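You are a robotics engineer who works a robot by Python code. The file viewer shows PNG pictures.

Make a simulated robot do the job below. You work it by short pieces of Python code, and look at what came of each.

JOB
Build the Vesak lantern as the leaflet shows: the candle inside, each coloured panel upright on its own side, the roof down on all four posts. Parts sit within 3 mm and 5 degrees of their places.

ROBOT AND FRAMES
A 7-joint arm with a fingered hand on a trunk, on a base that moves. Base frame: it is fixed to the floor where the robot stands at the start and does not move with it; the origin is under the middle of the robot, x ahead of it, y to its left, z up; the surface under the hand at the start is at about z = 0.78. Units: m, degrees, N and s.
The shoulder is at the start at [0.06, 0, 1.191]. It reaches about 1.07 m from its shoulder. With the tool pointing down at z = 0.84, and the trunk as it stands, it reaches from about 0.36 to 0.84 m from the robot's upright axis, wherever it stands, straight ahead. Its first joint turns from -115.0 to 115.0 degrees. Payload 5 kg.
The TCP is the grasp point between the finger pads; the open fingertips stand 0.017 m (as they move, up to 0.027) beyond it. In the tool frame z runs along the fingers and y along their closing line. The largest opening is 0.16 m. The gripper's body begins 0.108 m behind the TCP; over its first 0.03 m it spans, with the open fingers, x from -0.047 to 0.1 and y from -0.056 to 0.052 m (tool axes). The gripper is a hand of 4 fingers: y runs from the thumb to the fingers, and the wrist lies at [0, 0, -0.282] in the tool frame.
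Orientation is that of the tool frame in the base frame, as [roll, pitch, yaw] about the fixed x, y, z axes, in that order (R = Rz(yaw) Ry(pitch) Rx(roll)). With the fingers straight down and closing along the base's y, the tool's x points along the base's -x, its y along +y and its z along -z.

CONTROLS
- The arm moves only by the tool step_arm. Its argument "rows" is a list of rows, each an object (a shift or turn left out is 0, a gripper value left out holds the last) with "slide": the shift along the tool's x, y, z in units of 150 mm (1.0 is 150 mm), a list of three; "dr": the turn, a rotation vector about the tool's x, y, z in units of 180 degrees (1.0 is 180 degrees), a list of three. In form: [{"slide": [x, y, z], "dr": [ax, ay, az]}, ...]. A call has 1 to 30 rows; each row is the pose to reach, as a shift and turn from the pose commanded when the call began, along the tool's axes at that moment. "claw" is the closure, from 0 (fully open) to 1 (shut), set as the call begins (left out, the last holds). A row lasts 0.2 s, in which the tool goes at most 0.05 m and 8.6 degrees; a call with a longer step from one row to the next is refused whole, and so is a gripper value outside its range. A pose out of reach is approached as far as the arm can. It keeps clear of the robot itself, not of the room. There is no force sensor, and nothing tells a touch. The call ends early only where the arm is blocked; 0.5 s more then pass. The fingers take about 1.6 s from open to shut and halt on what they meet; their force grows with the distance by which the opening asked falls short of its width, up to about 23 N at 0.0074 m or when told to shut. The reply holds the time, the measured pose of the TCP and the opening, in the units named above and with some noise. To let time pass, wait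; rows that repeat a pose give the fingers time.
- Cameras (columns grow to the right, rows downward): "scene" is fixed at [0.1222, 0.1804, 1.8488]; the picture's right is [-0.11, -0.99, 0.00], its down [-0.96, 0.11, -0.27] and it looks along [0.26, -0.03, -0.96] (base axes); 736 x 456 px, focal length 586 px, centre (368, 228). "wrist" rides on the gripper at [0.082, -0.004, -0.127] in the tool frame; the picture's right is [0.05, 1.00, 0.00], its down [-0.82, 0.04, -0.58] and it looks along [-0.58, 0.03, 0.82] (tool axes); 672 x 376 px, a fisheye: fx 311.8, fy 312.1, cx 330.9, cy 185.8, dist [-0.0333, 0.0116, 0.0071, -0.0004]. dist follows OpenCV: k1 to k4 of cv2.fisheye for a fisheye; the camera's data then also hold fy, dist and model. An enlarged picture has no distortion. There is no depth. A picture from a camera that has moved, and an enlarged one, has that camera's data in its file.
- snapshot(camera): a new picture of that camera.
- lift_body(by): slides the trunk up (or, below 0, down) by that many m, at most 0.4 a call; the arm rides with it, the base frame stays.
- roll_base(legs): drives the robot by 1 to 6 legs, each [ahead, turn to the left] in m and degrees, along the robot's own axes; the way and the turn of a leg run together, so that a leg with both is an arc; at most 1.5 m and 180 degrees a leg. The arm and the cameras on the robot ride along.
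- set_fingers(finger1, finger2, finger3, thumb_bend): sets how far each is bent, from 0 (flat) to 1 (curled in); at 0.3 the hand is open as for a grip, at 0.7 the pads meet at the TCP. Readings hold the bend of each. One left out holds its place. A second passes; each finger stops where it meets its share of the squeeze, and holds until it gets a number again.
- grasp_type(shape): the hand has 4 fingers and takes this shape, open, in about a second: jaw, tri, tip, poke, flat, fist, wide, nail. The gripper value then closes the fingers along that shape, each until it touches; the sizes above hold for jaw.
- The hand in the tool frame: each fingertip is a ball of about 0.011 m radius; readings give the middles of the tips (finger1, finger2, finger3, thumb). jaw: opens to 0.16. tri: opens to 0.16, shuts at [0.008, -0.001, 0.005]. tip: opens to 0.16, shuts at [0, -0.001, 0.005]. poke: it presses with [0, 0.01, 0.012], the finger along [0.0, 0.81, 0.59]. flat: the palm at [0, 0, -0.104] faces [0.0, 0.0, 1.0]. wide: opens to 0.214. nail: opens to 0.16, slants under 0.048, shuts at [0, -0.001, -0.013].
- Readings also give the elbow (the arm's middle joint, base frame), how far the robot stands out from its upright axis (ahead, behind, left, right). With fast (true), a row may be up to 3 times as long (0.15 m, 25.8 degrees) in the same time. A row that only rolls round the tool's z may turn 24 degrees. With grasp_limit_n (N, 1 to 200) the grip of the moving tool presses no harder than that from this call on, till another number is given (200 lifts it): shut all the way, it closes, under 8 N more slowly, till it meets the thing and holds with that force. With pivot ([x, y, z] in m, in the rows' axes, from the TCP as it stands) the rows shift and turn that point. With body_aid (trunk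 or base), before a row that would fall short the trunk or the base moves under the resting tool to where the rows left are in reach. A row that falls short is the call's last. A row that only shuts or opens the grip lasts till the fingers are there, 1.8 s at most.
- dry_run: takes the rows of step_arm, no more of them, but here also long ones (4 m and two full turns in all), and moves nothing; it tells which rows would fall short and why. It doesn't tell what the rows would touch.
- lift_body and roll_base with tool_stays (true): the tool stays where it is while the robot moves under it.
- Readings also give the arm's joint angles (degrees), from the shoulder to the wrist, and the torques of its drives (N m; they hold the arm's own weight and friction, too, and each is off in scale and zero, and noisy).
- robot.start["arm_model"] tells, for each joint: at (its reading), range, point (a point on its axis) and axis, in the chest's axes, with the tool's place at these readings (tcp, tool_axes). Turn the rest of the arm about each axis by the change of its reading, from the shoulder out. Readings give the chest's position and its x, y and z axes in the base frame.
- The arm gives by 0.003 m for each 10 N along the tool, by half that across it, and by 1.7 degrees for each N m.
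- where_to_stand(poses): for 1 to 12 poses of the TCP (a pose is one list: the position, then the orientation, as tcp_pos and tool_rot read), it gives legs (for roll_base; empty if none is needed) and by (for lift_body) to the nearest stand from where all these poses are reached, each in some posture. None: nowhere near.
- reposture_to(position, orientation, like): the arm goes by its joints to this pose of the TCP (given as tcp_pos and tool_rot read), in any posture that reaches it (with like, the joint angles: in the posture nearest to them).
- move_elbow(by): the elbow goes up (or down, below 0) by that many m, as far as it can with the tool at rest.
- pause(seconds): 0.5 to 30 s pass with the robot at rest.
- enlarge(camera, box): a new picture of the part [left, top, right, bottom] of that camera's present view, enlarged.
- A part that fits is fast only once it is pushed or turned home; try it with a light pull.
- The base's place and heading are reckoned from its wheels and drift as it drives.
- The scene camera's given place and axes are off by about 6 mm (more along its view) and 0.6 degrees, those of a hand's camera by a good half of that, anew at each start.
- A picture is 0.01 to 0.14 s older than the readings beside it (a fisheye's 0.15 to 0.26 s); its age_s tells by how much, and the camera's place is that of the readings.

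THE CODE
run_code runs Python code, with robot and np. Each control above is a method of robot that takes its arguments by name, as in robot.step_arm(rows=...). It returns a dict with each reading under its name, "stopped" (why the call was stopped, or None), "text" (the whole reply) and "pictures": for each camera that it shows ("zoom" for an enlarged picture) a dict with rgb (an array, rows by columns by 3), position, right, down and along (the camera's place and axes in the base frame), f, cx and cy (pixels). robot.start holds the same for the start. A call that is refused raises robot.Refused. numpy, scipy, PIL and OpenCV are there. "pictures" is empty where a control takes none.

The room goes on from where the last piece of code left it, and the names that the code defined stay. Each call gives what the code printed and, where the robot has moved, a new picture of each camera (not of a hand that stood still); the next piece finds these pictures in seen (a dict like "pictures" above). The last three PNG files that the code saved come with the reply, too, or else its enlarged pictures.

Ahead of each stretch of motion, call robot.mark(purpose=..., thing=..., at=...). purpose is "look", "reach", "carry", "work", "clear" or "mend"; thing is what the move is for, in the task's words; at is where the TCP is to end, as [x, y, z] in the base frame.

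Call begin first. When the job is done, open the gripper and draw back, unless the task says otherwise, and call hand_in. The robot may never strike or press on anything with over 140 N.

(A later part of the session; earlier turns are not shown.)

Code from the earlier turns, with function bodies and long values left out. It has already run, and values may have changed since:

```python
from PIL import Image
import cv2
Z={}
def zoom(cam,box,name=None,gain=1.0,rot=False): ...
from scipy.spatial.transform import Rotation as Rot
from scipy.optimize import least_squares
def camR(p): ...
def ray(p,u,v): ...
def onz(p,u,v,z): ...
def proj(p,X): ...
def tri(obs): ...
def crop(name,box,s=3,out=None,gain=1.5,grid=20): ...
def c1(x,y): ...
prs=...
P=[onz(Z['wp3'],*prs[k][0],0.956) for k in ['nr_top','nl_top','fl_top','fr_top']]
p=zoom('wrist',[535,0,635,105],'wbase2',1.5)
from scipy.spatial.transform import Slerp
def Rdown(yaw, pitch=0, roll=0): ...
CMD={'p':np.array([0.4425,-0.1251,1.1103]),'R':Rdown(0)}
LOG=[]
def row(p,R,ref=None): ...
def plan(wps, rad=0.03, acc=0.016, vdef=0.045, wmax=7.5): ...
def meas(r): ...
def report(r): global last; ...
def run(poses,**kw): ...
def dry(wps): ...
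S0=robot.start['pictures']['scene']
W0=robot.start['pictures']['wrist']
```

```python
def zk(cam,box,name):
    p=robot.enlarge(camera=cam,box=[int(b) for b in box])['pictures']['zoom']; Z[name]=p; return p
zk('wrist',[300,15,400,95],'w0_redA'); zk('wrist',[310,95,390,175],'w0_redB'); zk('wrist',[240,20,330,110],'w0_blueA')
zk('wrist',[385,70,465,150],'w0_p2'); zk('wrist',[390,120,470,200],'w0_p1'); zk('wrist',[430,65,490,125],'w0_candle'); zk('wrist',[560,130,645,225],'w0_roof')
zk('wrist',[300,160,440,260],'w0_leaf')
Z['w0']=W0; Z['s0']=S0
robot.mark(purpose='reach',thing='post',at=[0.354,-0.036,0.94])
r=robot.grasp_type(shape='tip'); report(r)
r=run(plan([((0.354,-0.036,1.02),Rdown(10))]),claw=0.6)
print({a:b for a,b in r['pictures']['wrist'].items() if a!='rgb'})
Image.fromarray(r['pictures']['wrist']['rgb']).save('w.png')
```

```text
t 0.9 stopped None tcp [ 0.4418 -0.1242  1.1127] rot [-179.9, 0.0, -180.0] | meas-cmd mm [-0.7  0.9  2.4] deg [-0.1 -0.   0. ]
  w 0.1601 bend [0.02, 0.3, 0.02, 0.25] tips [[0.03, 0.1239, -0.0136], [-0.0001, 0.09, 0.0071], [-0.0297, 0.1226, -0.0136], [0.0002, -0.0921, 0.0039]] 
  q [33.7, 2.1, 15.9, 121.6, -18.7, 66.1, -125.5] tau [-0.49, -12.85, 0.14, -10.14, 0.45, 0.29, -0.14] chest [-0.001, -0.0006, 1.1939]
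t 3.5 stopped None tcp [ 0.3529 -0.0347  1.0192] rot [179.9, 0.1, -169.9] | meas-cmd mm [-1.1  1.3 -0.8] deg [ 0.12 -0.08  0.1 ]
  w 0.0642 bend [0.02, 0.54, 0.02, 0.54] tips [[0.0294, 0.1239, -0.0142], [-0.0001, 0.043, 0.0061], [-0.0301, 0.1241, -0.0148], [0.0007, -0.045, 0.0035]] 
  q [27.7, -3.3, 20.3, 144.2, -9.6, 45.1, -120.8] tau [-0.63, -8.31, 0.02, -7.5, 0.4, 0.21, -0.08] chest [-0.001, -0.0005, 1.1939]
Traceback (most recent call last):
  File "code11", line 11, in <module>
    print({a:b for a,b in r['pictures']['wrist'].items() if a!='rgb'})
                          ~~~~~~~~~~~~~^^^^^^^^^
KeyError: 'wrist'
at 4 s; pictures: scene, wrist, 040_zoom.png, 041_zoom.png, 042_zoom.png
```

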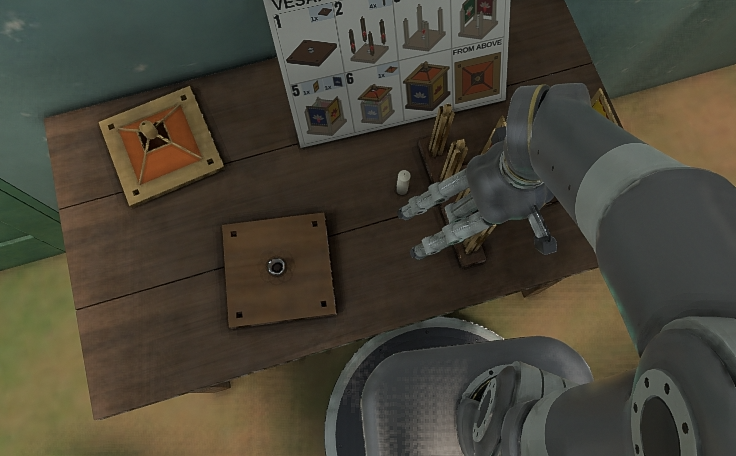

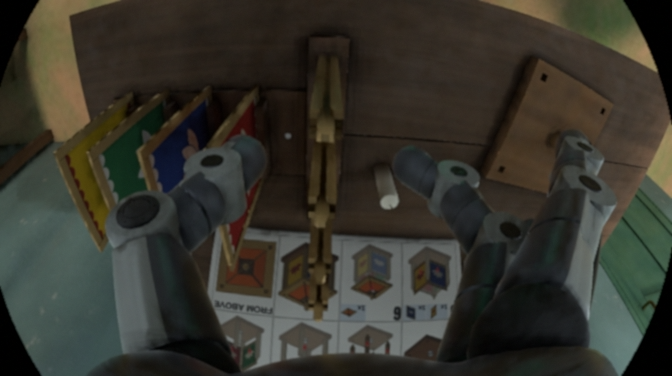

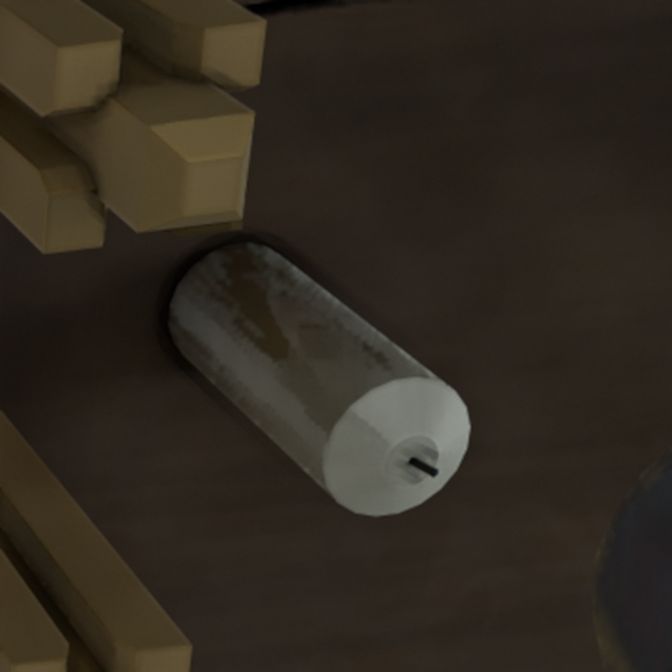

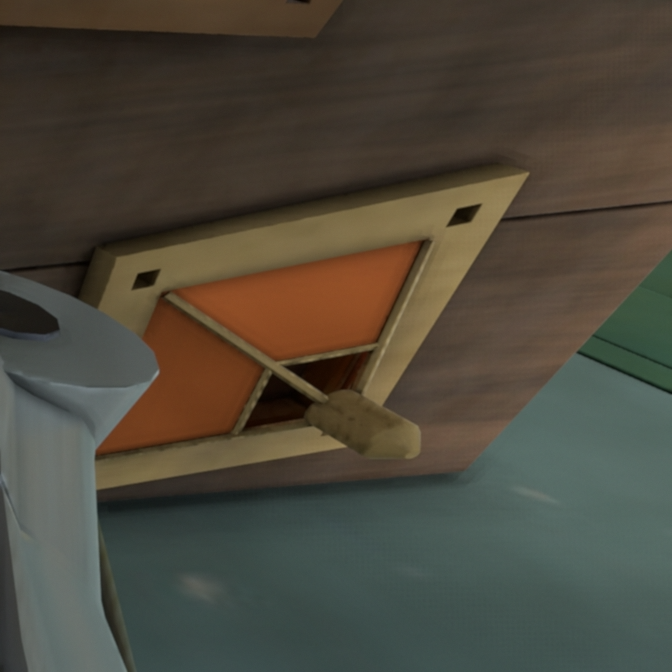

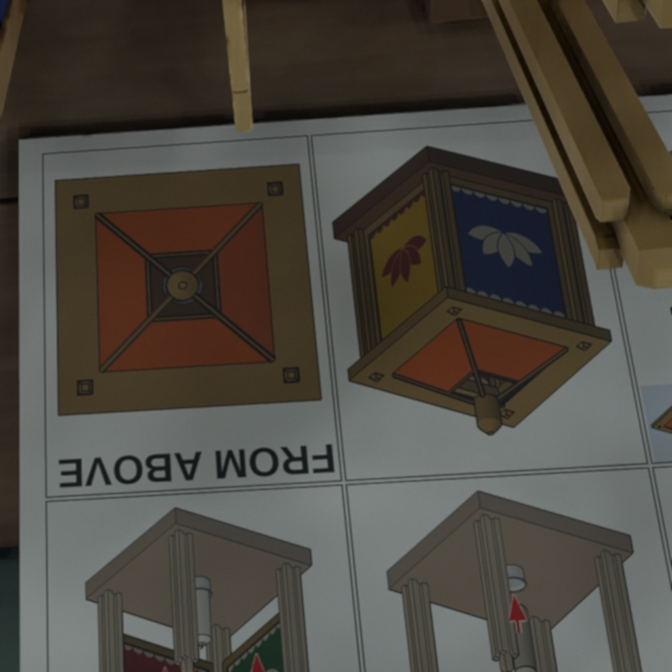

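```python
W1=robot.snapshot(camera='wrist')['pictures']['wrist']; Z['w1']=W1
print({a:b for a,b in W1.items() if a!='rgb'})
print('cam in cmd frame',CMD['R'].inv().apply(W1['position']-CMD['p']),'\n',CMD['R'].inv().as_matrix()@camR(W1))
print('cam0 in cmd frame',Rdown(0).inv().apply(W0['position']-np.array([0.4425,-0.1251,1.1103])),'\n',Rdown(0).inv().as_matrix()@camR(W0))
zoom('wrist',[270,30,385,150],'w1_p4',1.6)
zoom('wrist',[270,160,385,325],'w1_p321',1.6)
zoom('wrist',[480,55,620,195],'w1_base',1.6)
zk('wrist',[210,225,460,360],'w1_leaf'); zk('wrist',[50,80,270,270],'w1_panels'); zk('wrist',[355,150,425,220],'w1_candle');zk('scene',[400,40,520,115],'s1_leaf')
```

```text
{'position': array([ 0.2744, -0.0539,  1.1455]), 'right': array([-0.2232,  0.9747,  0.0022]), 'down': array([0.7943, 0.1806, 0.5802]), 'along': array([ 0.5652,  0.1312, -0.8145]), 'f': 311.8, 'cx': 330.9, 'cy': 185.8, 'fy': 312.1, 'dist': array([-0.0333,  0.0116,  0.0071, -0.0004]), 'model': 'fisheye', 'age_s': 0.197}
cam in cmd frame [ 0.0815 -0.0038 -0.1255] 
 [[ 0.0506 -0.8136 -0.5794]
 [ 0.9987  0.0399  0.0311]
 [-0.0022 -0.5802  0.8145]]
cam0 in cmd frame [ 0.081  -0.0055 -0.1272] 
 [[ 0.0511 -0.8154 -0.5767]
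 [ 0.9987  0.0418  0.0294]
 [ 0.0001 -0.5775  0.8165]]
at 4 s; pictures: w1_p4.png, w1_p321.png, w1_base.png
```

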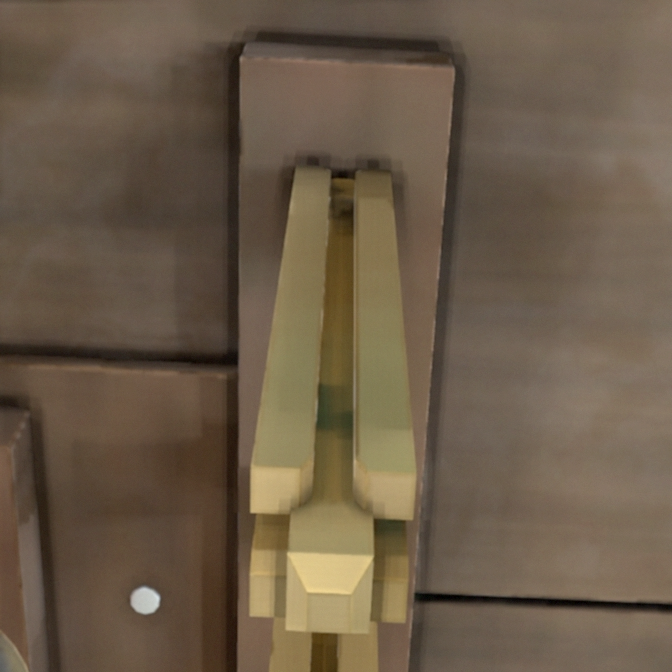

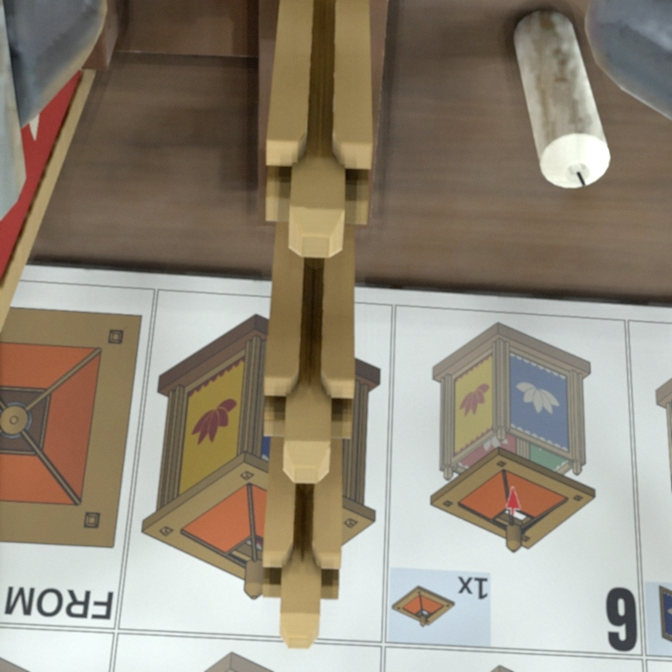

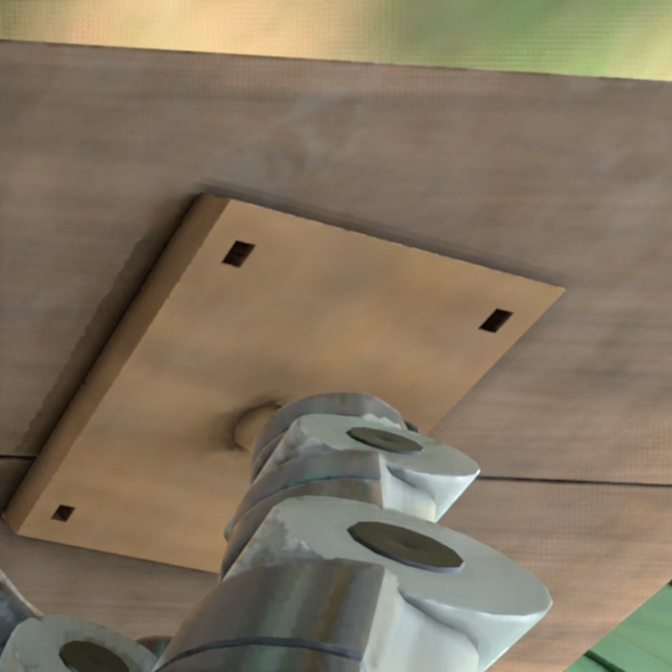

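```python
def bright(p,gain=1.6): return np.ascontiguousarray(np.clip((p['rgb']/255.)**0.8*255*gain,0,255).astype(np.uint8))
def sphere_outline(p,C,r,n=60):
    d=C-p['position'];D=np.linalg.norm(d);d=d/D;a=np.cross(d,[0,0,1.]);a/=np.linalg.norm(a);b=np.cross(d,a)
    al=np.arcsin(r/D);t=np.linspace(0,2*np.pi,n)
    return proj(p,p['position']+np.cos(al)*d+np.sin(al)*(np.outer(np.cos(t),a)+np.outer(np.sin(t),b)))
# nominal camera in the tool frame
Rct=Rot.from_matrix(Rdown(0).inv().as_matrix()@camR(W0))
def toolpose(p,tc=np.array([0.082,-0.004,-0.127])):
    R=Rot.from_matrix(camR(p))*Rct.inv(); return p['position']-R.apply(tc),R
for nm,box,tip in [('w1_th',[205,120,285,200],[0.0003,-0.045,0.0038]),('w1_f2',[380,130,460,210],[0,0.043,0.0062])]:
    p=zk('wrist',box,nm); im=bright(p,2.0); t,R=toolpose(p)
    o=sphere_outline(p,t+R.apply(tip),0.011)
    for q in o: cv2.circle(im,(int(round(q[0])),int(round(q[1]))),1,(255,0,0),-1)
    Image.fromarray(im).save(nm+'.png'); print(p['f'],t)
Image.fromarray(bright(Z['w1_leaf'],1.3)).save('w1_leaf.png')
```

```text
2324.8 [ 0.3548 -0.0354  1.0188]
2328.3 [ 0.3548 -0.0354  1.0188]
at 4 s; pictures: w1_th.png, w1_f2.png, w1_leaf.png
```

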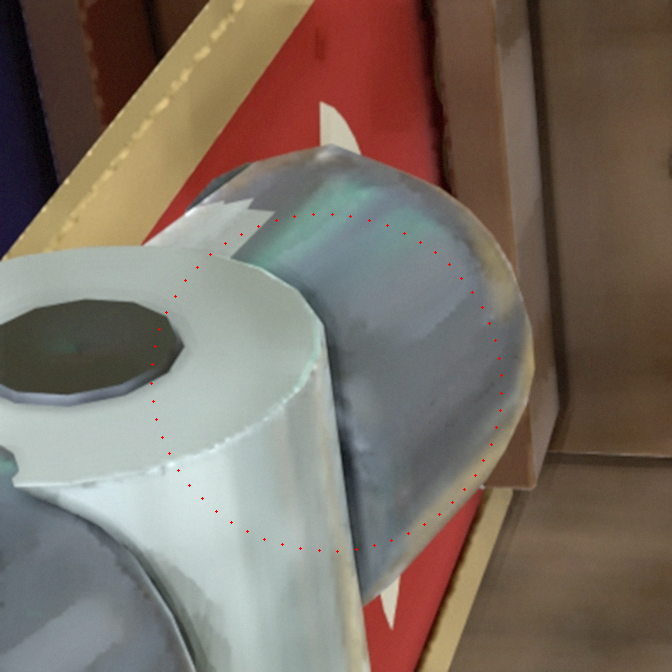

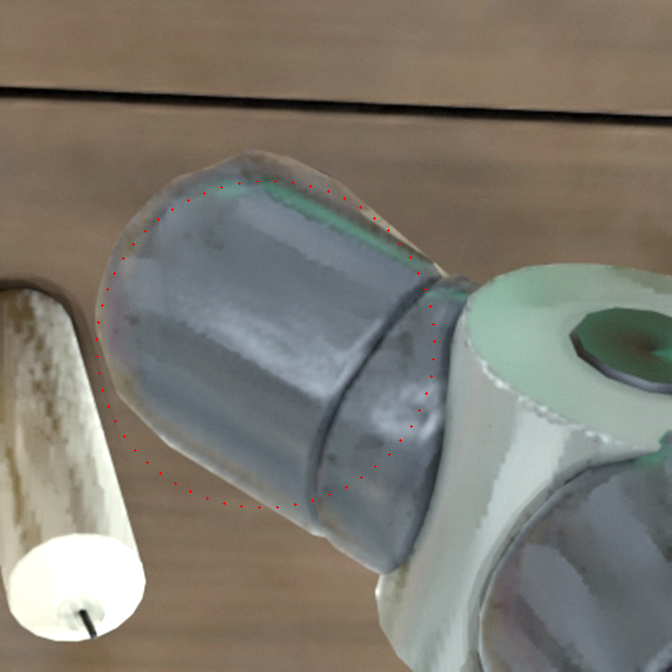

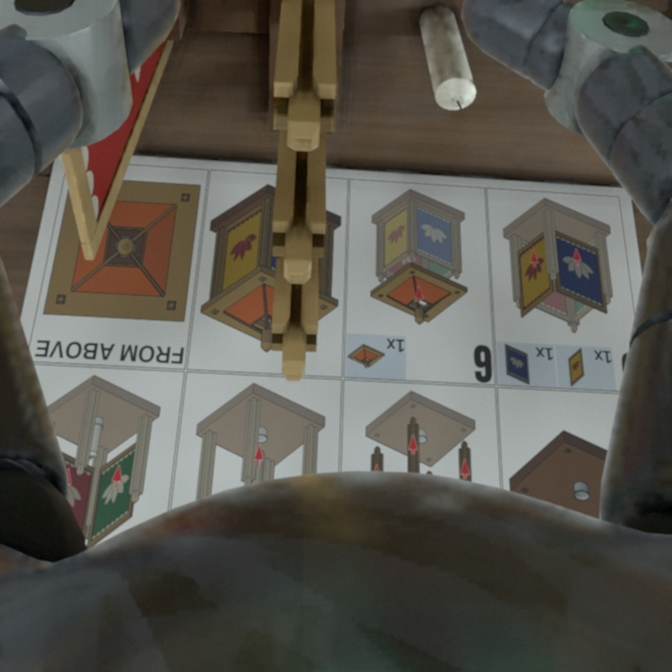

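```python
from scipy.ndimage import map_coordinates, gaussian_filter, gaussian_filter1d
from scipy.spatial import ConvexHull
PAR={};PRI={}
def setp(k,v,s=None):
    PAR[k]=np.atleast_1d(np.array(v,float)).copy()
    if s is not None: PRI[k]=(PAR[k].copy(),np.ones(len(PAR[k]))*s)
d2r=np.pi/180
setp('cs',np.zeros(6),np.r_[.005,.005,.009,[.45*d2r]*3]); setp('cw',np.zeros(6),np.r_[.0025,.0025,.004,[.3*d2r]*3])
VIEW={}
def addview(name,kind,pid=None):
    VIEW[name]=(kind,pid)
    if pid and pid not in PAR: setp(pid,np.zeros(6),np.r_[[.0007]*3,[.1*d2r]*3])
def ortho(M):
    U,_,Vt=np.linalg.svd(M); return U@Vt
def cam(name,P=None):
    P=P or PAR; p=Z[name]; kind,pid=VIEW[name]; R=ortho(camR(p)); t=p['position'].copy()
    if pid:
        tcp=t-R@Rct.inv().apply([0.082,-0.004,-0.127]); dR=Rot.from_rotvec(P[pid][3:]).as_matrix()
        t=tcp+P[pid][:3]+dR@(t-tcp); R=dR@R
    c=P['cs' if kind=='s' else 'cw']; t=t+R@c[:3]; R=R@Rot.from_rotvec(c[3:]).as_matrix()
    q=dict(p); q['position']=t; q['right'],q['down'],q['along']=R.T; return q
def toolof(name,P=None):
    P=P or PAR; p=Z[name]; kind,pid=VIEW[name]; R=ortho(camR(p)); tcp=p['position']-R@Rct.inv().apply([0.082,-0.004,-0.127])
    return tcp+P[pid][:3],Rot.from_rotvec(P[pid][3:])*Rot.from_matrix(R)*Rct.inv()
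def xf(pose,X): # pose: x,y,z,tilt x,tilt y,yaw (rad)
    return (Rot.from_rotvec([pose[3],pose[4],0])*Rot.from_rotvec([0,0,pose[5]])).apply(X)+pose[:3]
def boxv(x0,x1,y0,y1,z0,z1): return np.array([[x,y,z] for z in (z0,z1) for x,y in ((x0,y0),(x1,y0),(x1,y1),(x0,y1))],float)
def sq(h,z,c=(0,0)): return np.array([[c[0]+a*h,c[1]+b*h,z] for a,b in ((-1,-1),(1,-1),(1,1),(-1,1))])
def loop(V): return [(V[i],V[(i+1)%len(V)]) for i in range(len(V))]
setp('pd',[0.0104,0.003,0.171,0.005,0.014,0.019,0.00275],np.array([.001,.001,.005,.0005,.003,.003,.001]))
def post_local(P):
    W,g,L,t,h1,h2,tt=P['pd']; E=[];S=[]
    for sx in (-1,1):
        for sy in (-1,1):
            m=np.array([sx,sy,1.])
            E+= [(m*[W,W,0],m*[W,W,L]),(m*[W,g,0],m*[W,g,L-.006]),(m*[g,W,0],m*[g,W,L-.006]),
                 (m*[W,W,L],m*[W,g+.0015,L]),(m*[W,W,L],m*[g+.0015,W,L]),(m*[W,W,0],m*[W,g,0]),(m*[W,W,0],m*[g,W,0]),
                 (m*[t,t,L+.003],m*[t,t,L+h1]),(m*[t,t,L+h1],m*[tt,tt,L+h2])]
            S.append(m*boxv(g,W,g,W,0,L-.001))
    E+=loop(sq(t,L+h1))+loop(sq(tt,L+h2)); S.append(np.r_[sq(t,0),sq(t,L+h1),sq(tt,L+h2)])
    return E,S
setp('bd',[0.095,0.076,0.0055,0.02],np.array([.003,.002,.001,.005]))
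def base_local(P):
    B,h,hh,th=P['bd']; E=loop(sq(B,0))
    for c in sq(h,0): E+=loop(sq(hh,0,c[:2]))
    return E,[boxv(-B,B,-B,B,-th,0)]
OBJ={}
def addobj(k,fn,pose,sig): OBJ[k]=fn; setp(k,pose,np.array(sig))
def geo(k,P):
    E,S=OBJ[k](P); E=np.array(E); return xf(P[k],E.reshape(-1,3)).reshape(-1,2,3),S
def solids(keys,P):
    return [ConvexHull(xf(P[k],s)).equations for k in keys for s in OBJ[k](P)[1]]
def visible(X,C,sol,eps=0.00015):
    vis=np.ones(len(X),bool); D=C-X
    for eq in sol:
        a=X@eq[:,:3].T+eq[:,3]+eps; b=D@eq[:,:3].T
        with np.errstate(divide='ignore',invalid='ignore'): t=-a/b
        t0=np.max(np.where(b<0,t,0),1); t1=np.min(np.where(b>0,t,1),1)
        vis&=~(np.maximum(t0,0)<np.minimum(t1,1))
    return vis
MASK={};GI={}
def samples(name,k,occ,step=7):
    c=cam(name); E,_=geo(k,PAR); sol=solids(set([k]+list(occ)),PAR); H,Wd=Z[name]['rgb'].shape[:2]; idx=[];ts=[]
    for i,(a,b) in enumerate(E):
        if min((a-c['position'])@c['along'],(b-c['position'])@c['along'])<0.02: continue
        l=np.linalg.norm(np.diff(proj(c,[a,b]),axis=0)); n=int(min(l/step,40))
        if l<5: continue
        n=max(n,1)
        for t in (np.arange(n)+1)/(n+1): idx.append(i);ts.append(t)
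    if not idx: return None
    idx=np.array(idx);ts=np.array(ts); X=E[idx,0]+(E[idx,1]-E[idx,0])*ts[:,None]
    uv=proj(c,X); tg=proj(c,X+(E[idx,1]-E[idx,0])*1e-3)-uv; tg/=np.linalg.norm(tg,axis=1)[:,None]
    ok=visible(X,c['position'],sol)&(uv[:,0]>6)&(uv[:,0]<Wd-7)&(uv[:,1]>6)&(uv[:,1]<H-7)
    for poly in MASK.get(name,[]):
        ok&=np.array([cv2.pointPolygonTest(np.array(poly,np.float32),(float(u),float(v)),False)<0 for u,v in uv])
    return idx[ok],ts[ok],uv[ok],tg[ok]
def findedges(name,k,occ,R,thr=2.0):
    s=samples(name,k,occ)
    if s is None or len(s[0])==0: return None
    idx,ts,uv,tg=s; nn=np.c_[-tg[:,1],tg[:,0]]
    if name not in GI or GI[name][0] is not Z[name]: GI[name]=(Z[name],gaussian_filter((Z[name]['rgb']/255.)**0.8*255*1.5,[0.7,0.7,0]))
    im=GI[name][1]; d=np.arange(-R-2,R+2.01,0.5); al=np.arange(-2,3)
    G=uv[:,None,None,:]+d[None,:,None,None]*nn[:,None,None,:]+al[None,None,:,None]*tg[:,None,None,:]
    pr=np.stack([map_coordinates(im[...,ch],[G[...,1],G[...,0]],order=1,mode='nearest').mean(2) for ch in range(3)],-1)
    g=np.linalg.norm(np.gradient(pr,0.5,axis=1),axis=2)/np.sqrt(3)
    pk=np.zeros_like(g,bool); pk[:,1:-1]=(g[:,1:-1]>=g[:,:-2])&(g[:,1:-1]>g[:,2:]); pk&=np.abs(d)[None]<=R
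    sc=np.where(pk,g*np.exp(-0.5*(d/(0.7*R))**2)[None],0); j=sc.argmax(1); ar=np.arange(len(j)); j=np.clip(j,1,len(d)-2)
    gm=g[ar,j]; den=g[ar,j-1]-2*gm+g[ar,j+1]; off=d[j]+0.25*(g[ar,j-1]-g[ar,j+1])/np.where(den<0,den,-1)
    ok=(sc.max(1)>0)&(gm>thr)
    if not ok.any(): return None
    cnt=np.bincount(idx[ok],minlength=idx.max()+1)[idx]; w=np.minimum(gm/8,1)/np.sqrt(np.maximum(cnt/3,1))
    return dict(name=name,k=k,idx=idx[ok],ts=ts[ok],q=(uv+nn*off[:,None])[ok],n=nn[ok],w=w[ok])
EOBS={};POBS=[];EXTRA={}
def eres(o,P,cache):
    if o['name'] not in cache: cache[o['name']]=cam(o['name'],P)
    if o['k'] not in cache: cache[o['k']]=geo(o['k'],P)[0]
    E=cache[o['k']]; X=E[o['idx'],0]+(E[o['idx'],1]-E[o['idx'],0])*o['ts'][:,None]
    return ((proj(cache[o['name']],X)-o['q'])*o['n']).sum(1)
def solve(free,eobs=None,pobs=None,extra=None):
    eobs=list(EOBS.values()) if eobs is None else eobs; pobs=POBS if pobs is None else pobs; extra=list(EXTRA.values()) if extra is None else extra
    sz=np.cumsum([0]+[len(PAR[k]) for k in free]); x0=np.concatenate([PAR[k] for k in free])
    def un(x):
        P=dict(PAR); P.update({k:x[sz[i]:sz[i+1]] for i,k in enumerate(free)}); return P
    rob=lambda r: r*np.sqrt(np.log1p(r*r/1.5+1e-12)/(r*r/1.5+1e-12))
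    def f(x):
        P=un(x);cache={};out=[]
        for o in eobs: out.append(rob(eres(o,P,cache)/1.0)*o['w'])
        for name,fn,uv,s in pobs:
            if name not in cache: cache[name]=cam(name,P)
            out.append((proj(cache[name],fn(P))[0]-uv)/s)
        for e in extra: out.append(np.atleast_1d(e(P)))
        for k in free:
            if k in PRI: out.append((P[k]-PRI[k][0])/PRI[k][1])
        return np.concatenate(out)
    s=least_squares(lambda d:f(x0+d*1e-3),np.zeros(len(x0)),method='lm',max_nfev=30*len(x0))
    PAR.update({k:v.copy() for k,v in un(x0+s.x*1e-3).items()})
    sd=np.sqrt(np.diag(np.linalg.pinv(s.jac.T@s.jac)))*1e-3
    return {k:sd[sz[i]:sz[i+1]] for i,k in enumerate(free)}
def show(k,sd=None):
    v=PAR[k]
    if len(v)==6 and k not in('pd',): print(k,np.round(v[:3]*1000,1),np.round(v[3:]/d2r,2),'' if not sd else '+- %s %s'%(np.round(sd[k][:3]*1000,1),np.round(sd[k][3:]/d2r,2)))
    else: print(k,np.round(v*1000,2),'' if not sd else '+- %s'%np.round(sd[k]*1000,2))
def overlay(name,keys,out=None,gain=1.5,occ=None):
    im=bright(Z[name],gain)
    for k in keys:
        s=samples(name,k,occ or keys,step=4)
        if s is None: continue
        for u,v in s[2]: cv2.circle(im,(int(round(u*8)),int(round(v*8))),5,(255,0,255),-1,cv2.LINE_AA,3)
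    if out!='': Image.fromarray(im).save(out or name+'_o.png')
    return im
for n in ['base','base2','base3','postsA','postsB','roof','spanels','l78','s1_leaf','posts','l56','s0']: addview(n,'s')
for n in ['wposts','wp3','wp4','wbase','wbase2','wpanels','w0']+[k for k in Z if k.startswith('w0_')]: addview(n,'w','T0')
for n in [k for k in Z if k.startswith('w1')]: addview(n,'w','T1')
addobj('B',base_local,[0.3535,0.321,0.7945,0,0,1*d2r],[.01,.01,.01,1e-5,1e-5,.05])
for i,(x,y) in enumerate([(0.553,-0.001),(0.4868,-0.0121),(0.420,-0.024),(0.3538,-0.036)]):
    addobj('P%d'%(i+1),post_local,[x,y,0.791,0,0,10*d2r],[.01,.01,.01,.003,.003,.05])
def ppt(k,sx,sy,top): return lambda P: xf(P[k],np.array([sx*P['pd'][0],sy*P['pd'][0],P['pd'][2]*top]))
def ptip(k): return lambda P: xf(P[k],np.array([0,0,P['pd'][2]+P['pd'][5]]))
def bpt(i,sx,sy): return lambda P: xf(P['B'],np.array([sx*P['bd'][i],sy*P['bd'][i],0]))
POBS=[]
for key,a in {'nr_top':(-1,-1,1),'nl_top':(-1,1,1),'fr_top':(1,-1,1),'fl_top':(1,1,1),'nr_bot':(-1,-1,0),'nl_bot':(-1,1,0)}.items():
    POBS+=[('wp3',ppt('P3',*a),prs[key][0],2),('postsB',ppt('P3',*a),prs[key][1],1.5)]
POBS+=[('w1_p4',ppt('P4',-1,-1,1),(252,465),2),('w1_p4',ppt('P4',-1,1,1),(416,473),2),('w1_p4',ppt('P4',1,-1,1),(249,615),2),('w1_p4',ppt('P4',1,1,1),(405,623),2),('w1_p4',ppt('P4',-1,-1,0),(296,167),2),('w1_p4',ppt('P4',-1,1,0),(391,172),2),
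('wp4',ppt('P4',-1,-1,1),(309,68),3),('wp4',ppt('P4',-1,1,1),(555,31),2),('wp4',ppt('P4',1,-1,1),(289,353),2),('wp4',ppt('P4',1,1,1),(522,320),2),
('postsB',ppt('P4',-1,1,1),c1(474,742),1.5),('postsB',ppt('P4',-1,-1,1),c1(629,690),1.5),('postsB',ppt('P4',1,1,1),c1(414,582),1.5),('postsB',ppt('P4',1,-1,1),c1(571,536),1.5),('postsB',ppt('P4',-1,1,0),c1(243,1062),1.5),
('w1_p321',ppt('P3',-1,-1,1),(267,140),2),('w1_p321',ppt('P3',-1,1,1),(373,145),2),('w1_p321',ppt('P2',-1,-1,1),(266,375),2),('w1_p321',ppt('P2',-1,1,1),(355,380),2),('w1_p321',ppt('P1',-1,-1,1),(265,551),2),('w1_p321',ppt('P1',-1,1,1),(341,555),2),
('postsA',ptip('P2'),(381,279),3),('postsA',ptip('P1'),(302,62),3),('wposts',ptip('P2'),(372,485),3),('wposts',ptip('P1'),(350,660),3),
('postsA',ppt('P1',-1,1,0),(197,379),2),('wposts',ppt('P1',-1,-1,0),(222,421),2),('wposts',ppt('P2',-1,-1,0),(222,286),2)]
for a,b,c_,key in [((187.5,102),(366,595),None,(1,1,1)),((471,66),(241,590),(63,513),(1,1,-1)),((502,347),(332,415),(238,254),(1,-1,-1)),((207,385),(490,423),(496,321),(1,-1,1)),((148,70),(373,613),None,(0,1,1)),((505,27),(216,607),(17,534),(0,1,-1)),((546,381),(325,384),(229,199),(0,-1,-1)),((171,430),(532,395),(566,290),(0,-1,1))]:
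    POBS+=[('base',bpt(*key),a,1),('wbase',bpt(*key),b,1)]+([('w1_base',bpt(*key),c_,1)] if c_ else [])
EXTRA['rack']=lambda P: np.array([P[k][2]-P['P3'][2] for k in ('P1','P2','P4')])/0.0001
# fingertip constraint
def tipres(P):
    out=[]
    for nm,tip,dv in [('w1_th',[0.0003,-0.045,0.0038],-30),('w1_f2',[0,0.043,0.0062],-27)]:
        t,R=toolof(nm,P); t0,R0=toolpose(Z[nm]); a=proj(cam(nm,P),t+R.apply(tip))[0]-proj(Z[nm],t0+R0.apply(tip))[0]
        out+=[(a[1]-dv)/12,a[0]/25]
    return np.array(out)
EXTRA['tips']=tipres
FREE=['cs','cw','T0','T1','B','bd','pd','P1','P2','P3','P4']
sd=solve(FREE)
for k in FREE: show(k,sd)
print([round(float(np.linalg.norm(proj(cam(n),fn(PAR))[0]-uv)),1) for n,fn,uv,s in POBS], tipres(PAR))
PS=['P1','P2','P3','P4']
overlay('w1_p4',PS);overlay('w1_p321',PS);overlay('postsB',PS)
```

```text
cs [ 1.1  2.1 -1.4] [0.27 0.09 0.21] +- [2.9 2.7 4.5] [0.15 0.15 0.2 ]
cw [0.9 2.  1.6] [ 0.14 -0.22 -0.12] +- [1.1 0.6 2.3] [0.11 0.15 0.18]
T0 [0.4 0.1 0. ] [-0.03  0.01 -0.  ] +- [0.6 0.6 0.6] [0.08 0.08 0.08]
T1 [-0.4 -0.  -0.1] [-0.    0.01 -0.  ] +- [0.6 0.6 0.6] [0.08 0.08 0.08]
B [356.1 318.3 794.6] [ 0.   -0.    0.81] +- [2.  2.4 2.9] [0.   0.   0.21]
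bd [95.89 75.88  5.5  20.  ] +- [0.53 0.43 1.   5.  ]
pd [ 10.15   3.   171.66   5.    14.    16.62   2.75] +- [0.06 1.   1.44 0.5  3.   0.96 1.  ]
P1 [552.2  -3.1 795.2] [ 0.09 -0.02  8.91] +- [1.9 1.5 2.8] [0.14 0.15 1.76]
P2 [487.2 -14.9 795.2] [-0.03 -0.11  9.21] +- [1.7 1.4 2.8] [0.15 0.15 1.7 ]
P3 [420.6 -26.7 795.2] [-0.09  0.07 10.21] +- [1.5 1.2 2.8] [0.11 0.1  0.43]
P4 [354.9 -38.4 795.2] [-0.1   0.02 10.06] +- [1.4 1.2 2.8] [0.11 0.12 0.34]
[2.6, 0.9, 0.6, 1.1, 1.9, 0.5, 0.9, 0.2, 0.5, 0.7, 1.3, 0.6, 0.9, 0.8, 1.0, 1.0, 0.6, 0.4, 0.8, 0.5, 0.9, 1.5, 1.7, 0.5, 0.3, 0.5, 0.9, 0.8, 1.8, 1.8, 0.2, 2.2, 0.8, 3.1, 3.4, 2.7, 3.6, 2.1, 2.6, 2.3, 0.5, 0.7, 0.6, 0.4, 0.5, 0.6, 0.5, 0.5, 0.8, 0.3, 0.5, 0.6, 2.8, 1.0, 0.3, 0.2, 0.5, 0.7, 1.4, 0.3, 0.7, 0.7] [ 0.1121 -0.4018  0.1763  0.1414]
at 4 s; pictures: w1_p4_o.png, w1_p321_o.png, postsB_o.png
```

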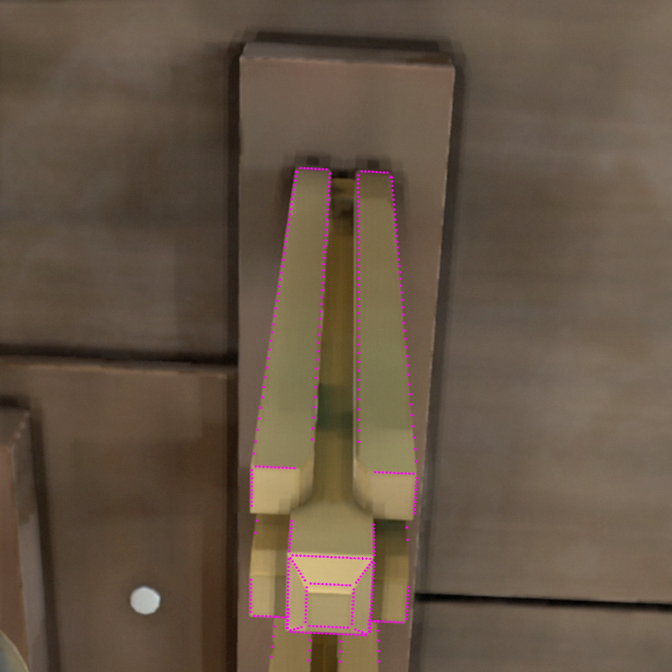

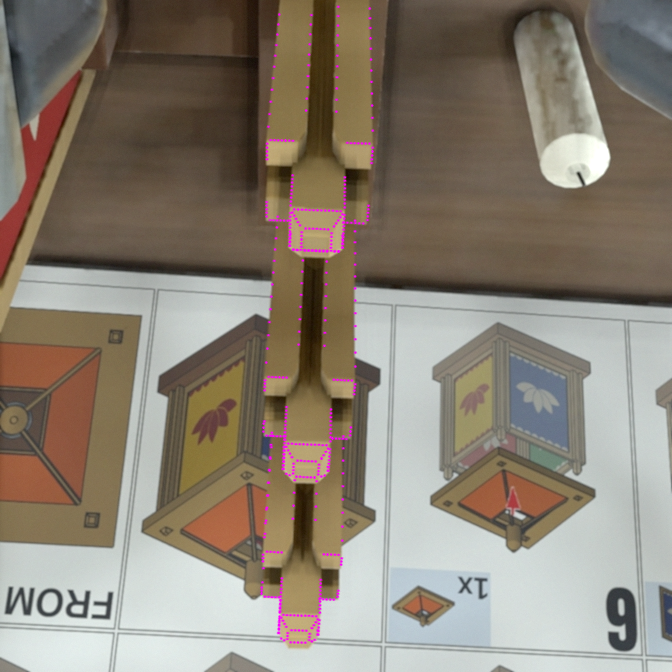

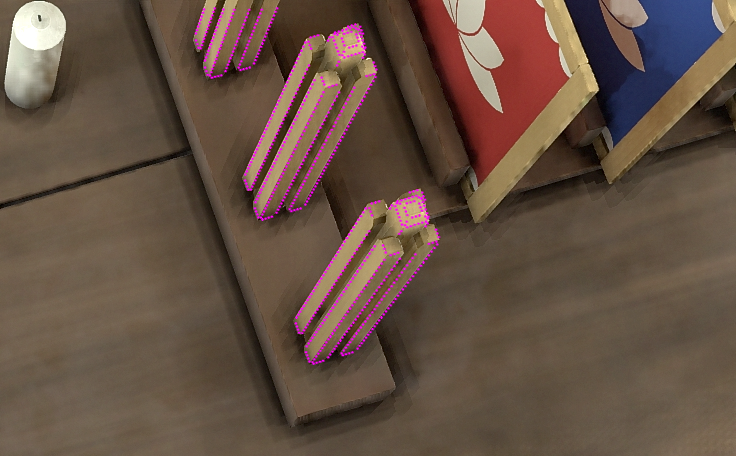

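```python
import time
t0=time.time()
PAR['pd'][5]=0.0193; PAR['pd'][4]=0.0135; PAR['pd'][1]=0.0028
MASK['w1_base']=[[(215,672),(215,540),(245,430),(300,385),(420,385),(490,470),(560,600),(500,672)]]
POBS=[(n,fn,uv,s*3) for n,fn,uv,s in POBS]
pairs=[('wp3','P3'),('wp4','P4'),('w1_p4','P4'),('w1_p321','P3'),('w1_p321','P2'),('w1_p321','P1'),('postsA','P1'),('postsA','P2'),('postsB','P3'),('postsB','P4'),('w0_p2','P2'),('w0_p1','P1'),('base2','B'),('base3','B'),('wbase','B'),('w1_base','B')]
for R_ in (4,2.5):
    for n,k in pairs:
        o=findedges(n,k,PS if k!='B' else [],R_)
        if o: EOBS[n,k]=o
    sd=solve(FREE)
for k in FREE: show(k,sd)
print({k:(len(o['w']),round(float(np.median(np.abs(eres(o,PAR,{})))),2)) for k,o in EOBS.items()},time.time()-t0)
print(toolof('w1')[0],CMD['p'])
overlay('w1_p4',PS);overlay('wp3',PS);overlay('w1_base',['B'])
```

```text
cs [-2.4  5.8 -3.4] [0.51 0.28 0.15] +- [2.1 1.7 4.1] [0.07 0.09 0.2 ]
cw [0.2 1.6 2.3] [-0.04 -0.06 -0.08] +- [1.  0.6 2.3] [0.08 0.14 0.17]
T0 [ 0.2 -0.  -0.1] [ 0.02 -0.03 -0.01] +- [0.6 0.6 0.5] [0.07 0.07 0.07]
T1 [-0.2  0.  -0. ] [-0.03  0.02  0.01] +- [0.6 0.6 0.5] [0.07 0.07 0.07]
B [356.7 318.2 795.3] [0.   0.   0.84] +- [1.9 2.2 2.7] [0.   0.   0.21]
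bd [96.12 75.88  5.39 20.  ] +- [0.47 0.36 0.05 5.  ]
pd [ 10.16   2.57 170.47   5.09  13.16  18.95   2.84] +- [0.05 0.03 0.93 0.03 0.09 0.12 0.03]
P1 [552.9  -2.9 796.3] [ 0.    0.06 10.17] +- [1.7 1.4 2.7] [0.06 0.08 0.28]
P2 [487.2 -14.6 796.5] [ 0.01  0.03 10.14] +- [1.6 1.3 2.7] [0.07 0.07 0.25]
P3 [421.4 -26.4 796.4] [ 0.02  0.02 10.12] +- [1.4 1.2 2.7] [0.06 0.06 0.24]
P4 [355.7 -38.3 796.4] [-0.01 -0.03 10.16] +- [1.4 1.1 2.7] [0.06 0.05 0.22]
{('wp3', 'P3'): (444, 0.23), ('wp4', 'P4'): (347, 0.35), ('w1_p4', 'P4'): (297, 0.32), ('w1_p321', 'P3'): (124, 0.27), ('w1_p321', 'P2'): (112, 0.31), ('w1_p321', 'P1'): (81, 0.37), ('postsA', 'P1'): (311, 0.18), ('postsA', 'P2'): (172, 0.14), ('postsB', 'P3'): (195, 0.12), ('postsB', 'P4'): (181, 0.09), ('w0_p2', 'P2'): (400, 0.24), ('w0_p1', 'P1'): (391, 0.32), ('base2', 'B'): (204, 0.23), ('base3', 'B'): (114, 0.35), ('wbase', 'B'): (144, 0.17), ('w1_base', 'B'): (155, 0.18)} 35.260366439819336
[ 0.3547 -0.0354  1.0187] [ 0.354 -0.036  1.02 ]
at 4 s; pictures: w1_p4_o.png, wp3_o.png, w1_base_o.png
```

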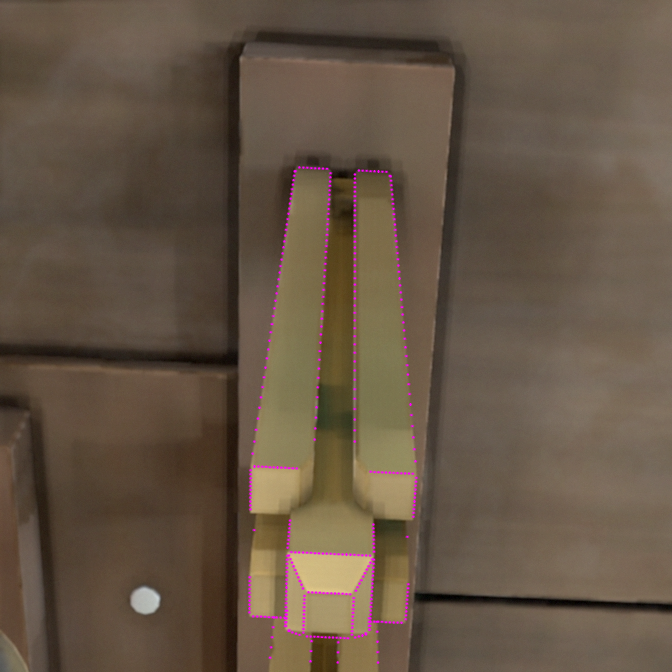

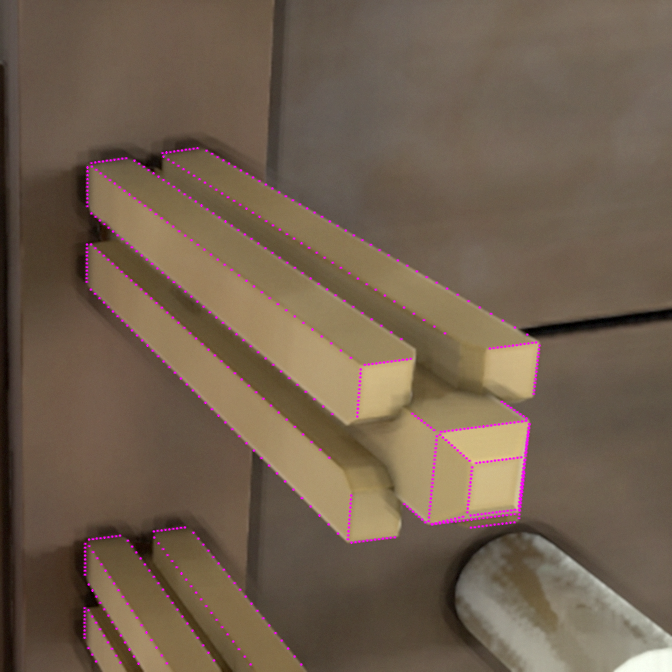

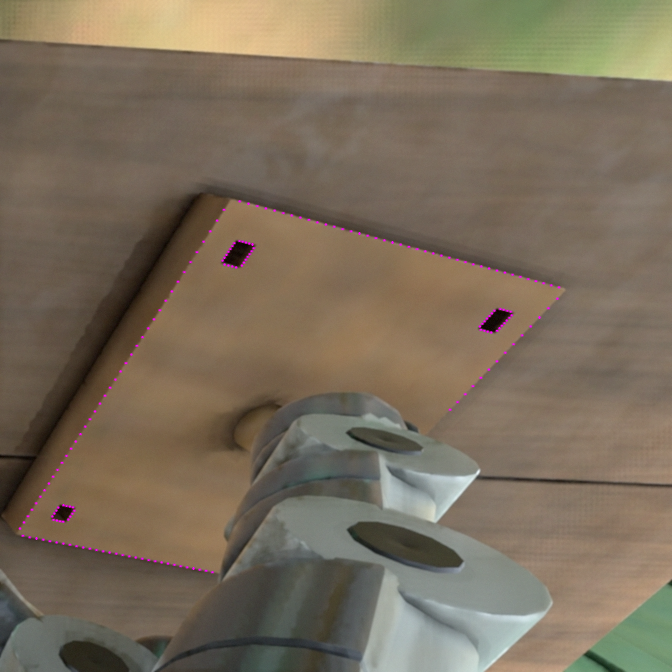

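```python
EXTRA['scale']=lambda P: np.array([(P['bd'][1]-0.075)/0.00015])
sd=solve(FREE)
for k in FREE: show(k,sd)
print(toolof('w1')[0],CMD['p'],tipres(PAR))
t,R=toolof('w1'); print('P4 top in tool',R.inv().apply(xf(PAR['P4'],np.array([0,0,0.15]))-t))
```

```text
cs [-0.4  5.4  3.6] [0.52 0.3  0.15] +- [1.9 1.6 2.6] [0.07 0.09 0.2 ]
cw [0.2 1.5 2.5] [-0.04 -0.07 -0.08] +- [1.  0.6 2.3] [0.08 0.14 0.17]
T0 [-0.2  0.4 -0.5] [ 0.02 -0.02 -0.01] +- [0.5 0.5 0.5] [0.07 0.07 0.07]
T1 [ 0.3 -0.3  0.4] [-0.03  0.02  0.01] +- [0.5 0.5 0.5] [0.07 0.07 0.07]
B [356.5 314.3 798.8] [0.   0.   0.84] +- [1.9 1.4 2.1] [0.   0.   0.21]
bd [95.18 75.13  5.34 20.  ] +- [0.2  0.14 0.05 5.  ]
pd [ 10.06   2.54 168.75   5.04  13.03  18.76   2.81] +- [0.02 0.02 0.52 0.01 0.06 0.09 0.03]
P1 [550.7  -3.7 799.9] [-0.01  0.07 10.16] +- [1.4 1.3 2.1] [0.06 0.08 0.28]
P2 [485.7 -15.4 800.1] [-0.    0.04 10.13] +- [1.4 1.2 2.1] [0.07 0.07 0.25]
P3 [420.5 -27.  800. ] [ 0.    0.03 10.11] +- [1.4 1.1 2.1] [0.06 0.06 0.24]
P4 [355.4 -38.7 799.9] [-0.02 -0.02 10.15] +- [1.3 1.1 2.1] [0.06 0.05 0.22]
[ 0.3551 -0.0357  1.0191] [ 0.354 -0.036  1.02 ] [ 0.1356 -0.4487  0.1511  0.412 ]
P4 top in tool [ 0.0004 -0.0031  0.0692]
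at 4 s; pictures: none, as the robot has not moved
```

```python
g=CMD['p']+CMD['R'].apply([0.0004,-0.0021,0.07]); print(g)
r=run(plan([(g,Rdown(10.1),0.025)]),claw=0.72)
r=run([(g,Rdown(10.1))],claw=1.0,grasp_limit_n=15)
p=zoom('wrist',[255,40,400,200],'w2_p4',1.6)
```

```text
[ 0.354  -0.0381  0.95  ]
t 5.0 stopped None tcp [ 0.3542 -0.0382  0.9493] rot [179.8, 0.0, -169.9] | meas-cmd mm [ 0.2 -0.1 -0.7] deg [ 0.2   0.04 -0.  ]
  w 0.0445 bend [0.01, 0.59, 0.01, 0.59] tips [[0.0305, 0.1244, -0.0155], [-0.0003, 0.0326, 0.0054], [-0.0299, 0.1249, -0.0153], [-0.0005, -0.0363, 0.0039]] 
  q [26.1, 8.8, 19.1, 146.8, -13.7, 28.9, -108.8] tau [0.17, -11.67, 0.42, -5.06, 0.49, 0.27, -0.17] chest [-0.0008, -0.0005, 1.1939]
t 6.9 stopped None tcp [ 0.354  -0.0383  0.9494] rot [179.8, 0.0, -169.9] | meas-cmd mm [ 0.  -0.2 -0.6] deg [ 0.2   0.04 -0.  ]
  w 0.0159 bend [0.14, 0.66, 0.14, 0.67] tips [[0.0296, 0.1099, -0.0035], [-0.0002, 0.0192, 0.0062], [-0.0289, 0.1099, -0.0025], [-0.0003, -0.0183, 0.0036]] 
  q [26.1, 8.7, 19.2, 146.9, -13.6, 28.9, -108.8] tau [0.02, -11.55, 0.85, -5.56, 0.34, 0.28, -0.16] chest [-0.0009, -0.0006, 1.1939]
at 7 s; pictures: scene, wrist, w2_p4.png
```

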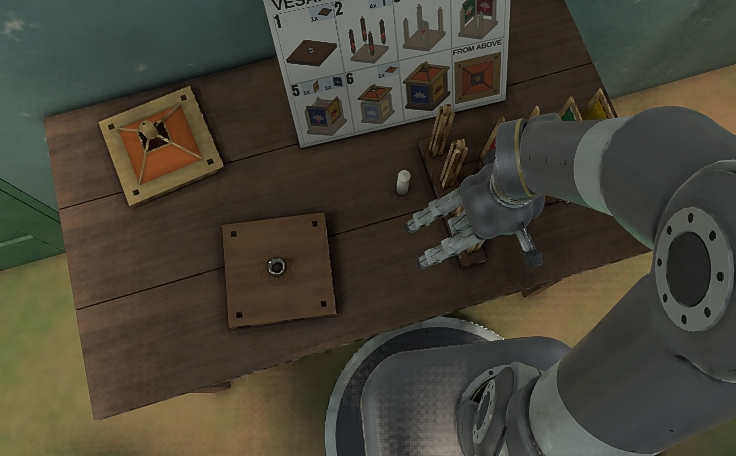

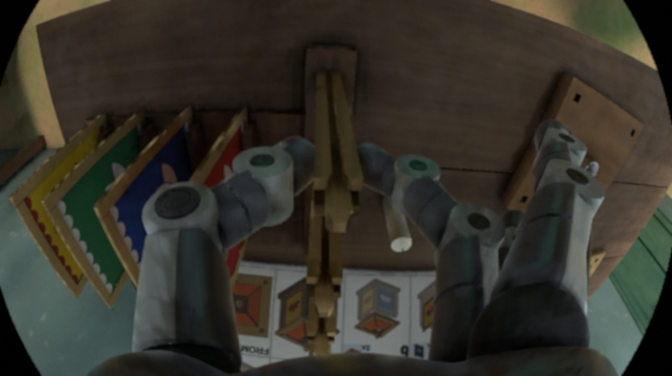

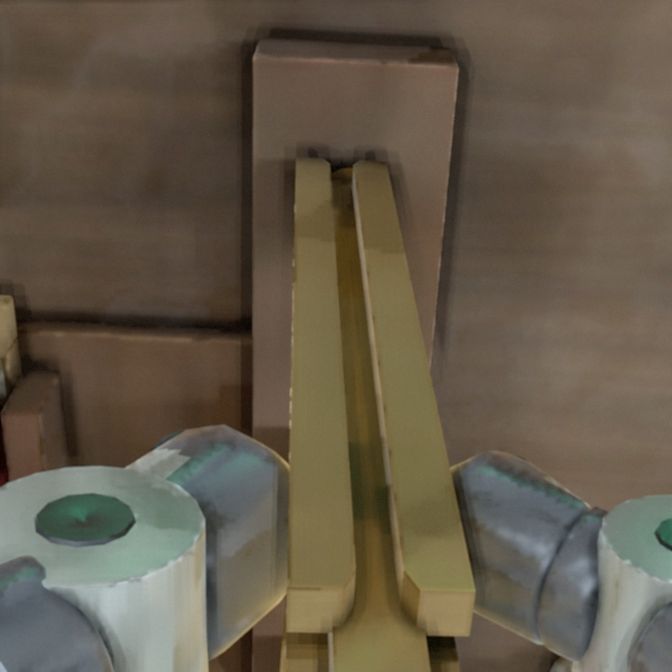

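```python
NV=[2]
def newpose(): NV[0]+=1; return 'T%d'%NV[0]
def fitobj(k,names,occ=(),Rs=(12,6,3),free=None,extra=()):
    for R_ in Rs:
        eo=[o for o in (findedges(n,k,occ,R_) for n in names) if o]
        sd=solve(free or [k],eobs=eo,pobs=[],extra=list(extra))
    print('edges',[(len(o['w']),round(float(np.median(np.abs(eres(o,PAR,{})))),2)) for o in eo]); return sd,eo
def pose2Rt(p): return Rot.from_rotvec([p[3],p[4],0])*Rot.from_rotvec([0,0,p[5]]),p[:3]
addview('w2_p4','w','T2')
addobj('H',post_local,PAR['P4'].copy(),[.01,.01,.01,.1,.1,.2])
solve(['H'],eobs=[],pobs=[('w2_p4',ppt('H',-1,-1,1),(289,587),2),('w2_p4',ppt('H',-1,1,1),(475,591),2),('w2_p4',ppt('H',-1,-1,0),(297,159),2),('w2_p4',ppt('H',-1,1,0),(388,164),2)],extra=[])
sd,eo=fitobj('H',['w2_p4'],Rs=(6,3)); show('H',sd); show('P4')
t,R=toolof('w2_p4'); print(t,CMD['p'])
print('in tool: bottom',R.inv().apply(xf(PAR['H'],np.array([0,0,0.]))-t),'grip',R.inv().apply(xf(PAR['H'],np.array([0,0,0.145]))-t))
overlay('w2_p4',['H'])
```

```text
edges [(324, 0.39)]
H [355.  -40.3 802. ] [-1.78  0.03 10.13] +- [0.2 0.1 0.4] [0.03 0.08 0.3 ]
P4 [355.4 -38.7 799.9] [-0.02 -0.02 10.15] 
[ 0.3547 -0.0381  0.9492] [ 0.354  -0.0381  0.95  ]
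in tool: bottom [ 0.0003 -0.0029  0.1471] grip [-0.0008  0.0022  0.0022]
at 7 s; pictures: w2_p4_o.png
```

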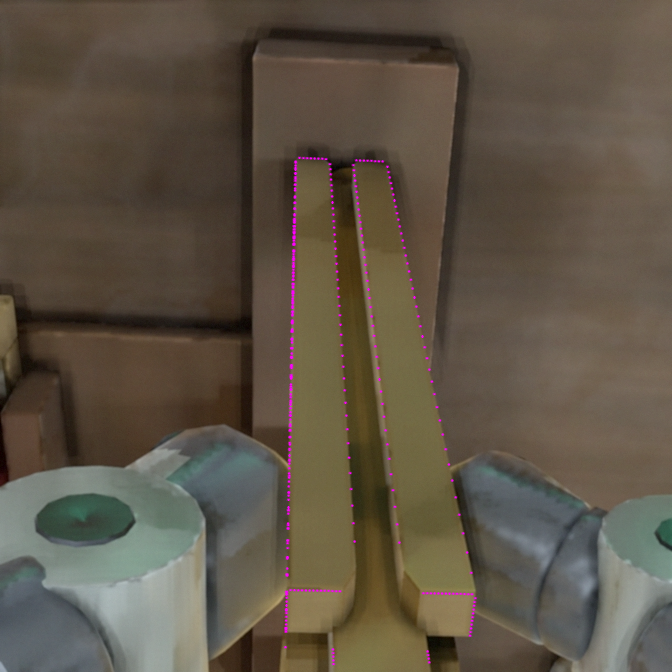

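```python
def hole(sx,sy): return xf(PAR['B'],np.array([sx*PAR['bd'][1],sy*PAR['bd'][1],0]))
def inhand(k,name):
    t,R=toolof(name); Ro,to=pose2Rt(PAR[k]); return R.inv()*Ro,R.inv().apply(to-t)
def toolfor(Rh,th,Rw,tw):
    R=Rw*Rh.inv(); return tw-R.apply(th),R
Rz=lambda d: Rot.from_euler('z',d,degrees=True)
Rh,th=inhand('H','w2_p4')
byaw=PAR['B'][5]/d2r
p1,R1=toolfor(Rh,th,Rz(byaw),hole(1,1)+[0,0,0.03]); print(p1,R1.as_euler('xyz',degrees=True))
robot.mark(purpose='carry',thing='post',at=[float(x) for x in p1-[0,0,0.03]])
c=CMD['p'].copy(); R0=CMD['R']
r=run(plan([(c+[0,0.001,0.025],R0,0.012),(c+[0,0.0015,0.06],R0,0.03),(p1+[0,0,0.025],R1),(p1,R1,0.02)],rad=[0.005,0.025,0.025]))
```

```text
[0.4297 0.3883 0.9759] [ 178.0061    0.4373 -179.2522]
t 10.5 stopped None tcp [0.4274 0.3873 0.9747] rot [178.2, 0.4, -179.2] | meas-cmd mm [-2.3 -1.  -1.2] deg [-0.19  0.03  0.05]
  w 0.0158 bend [0.27, 0.66, 0.27, 0.67] tips [[0.0301, 0.0945, 0.0039], [-0.0002, 0.0192, 0.0062], [-0.0287, 0.0954, 0.0044], [-0.0003, -0.0183, 0.0036]] 
  q [-20.9, 33.3, 31.5, 106.1, -36.4, 52.7, -40.8] tau [0.24, -22.97, 4.43, -8.27, 0.47, 0.08, -0.07] chest [-0.0004, 0.0004, 1.1919]
at 11 s; pictures: scene, wrist
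```

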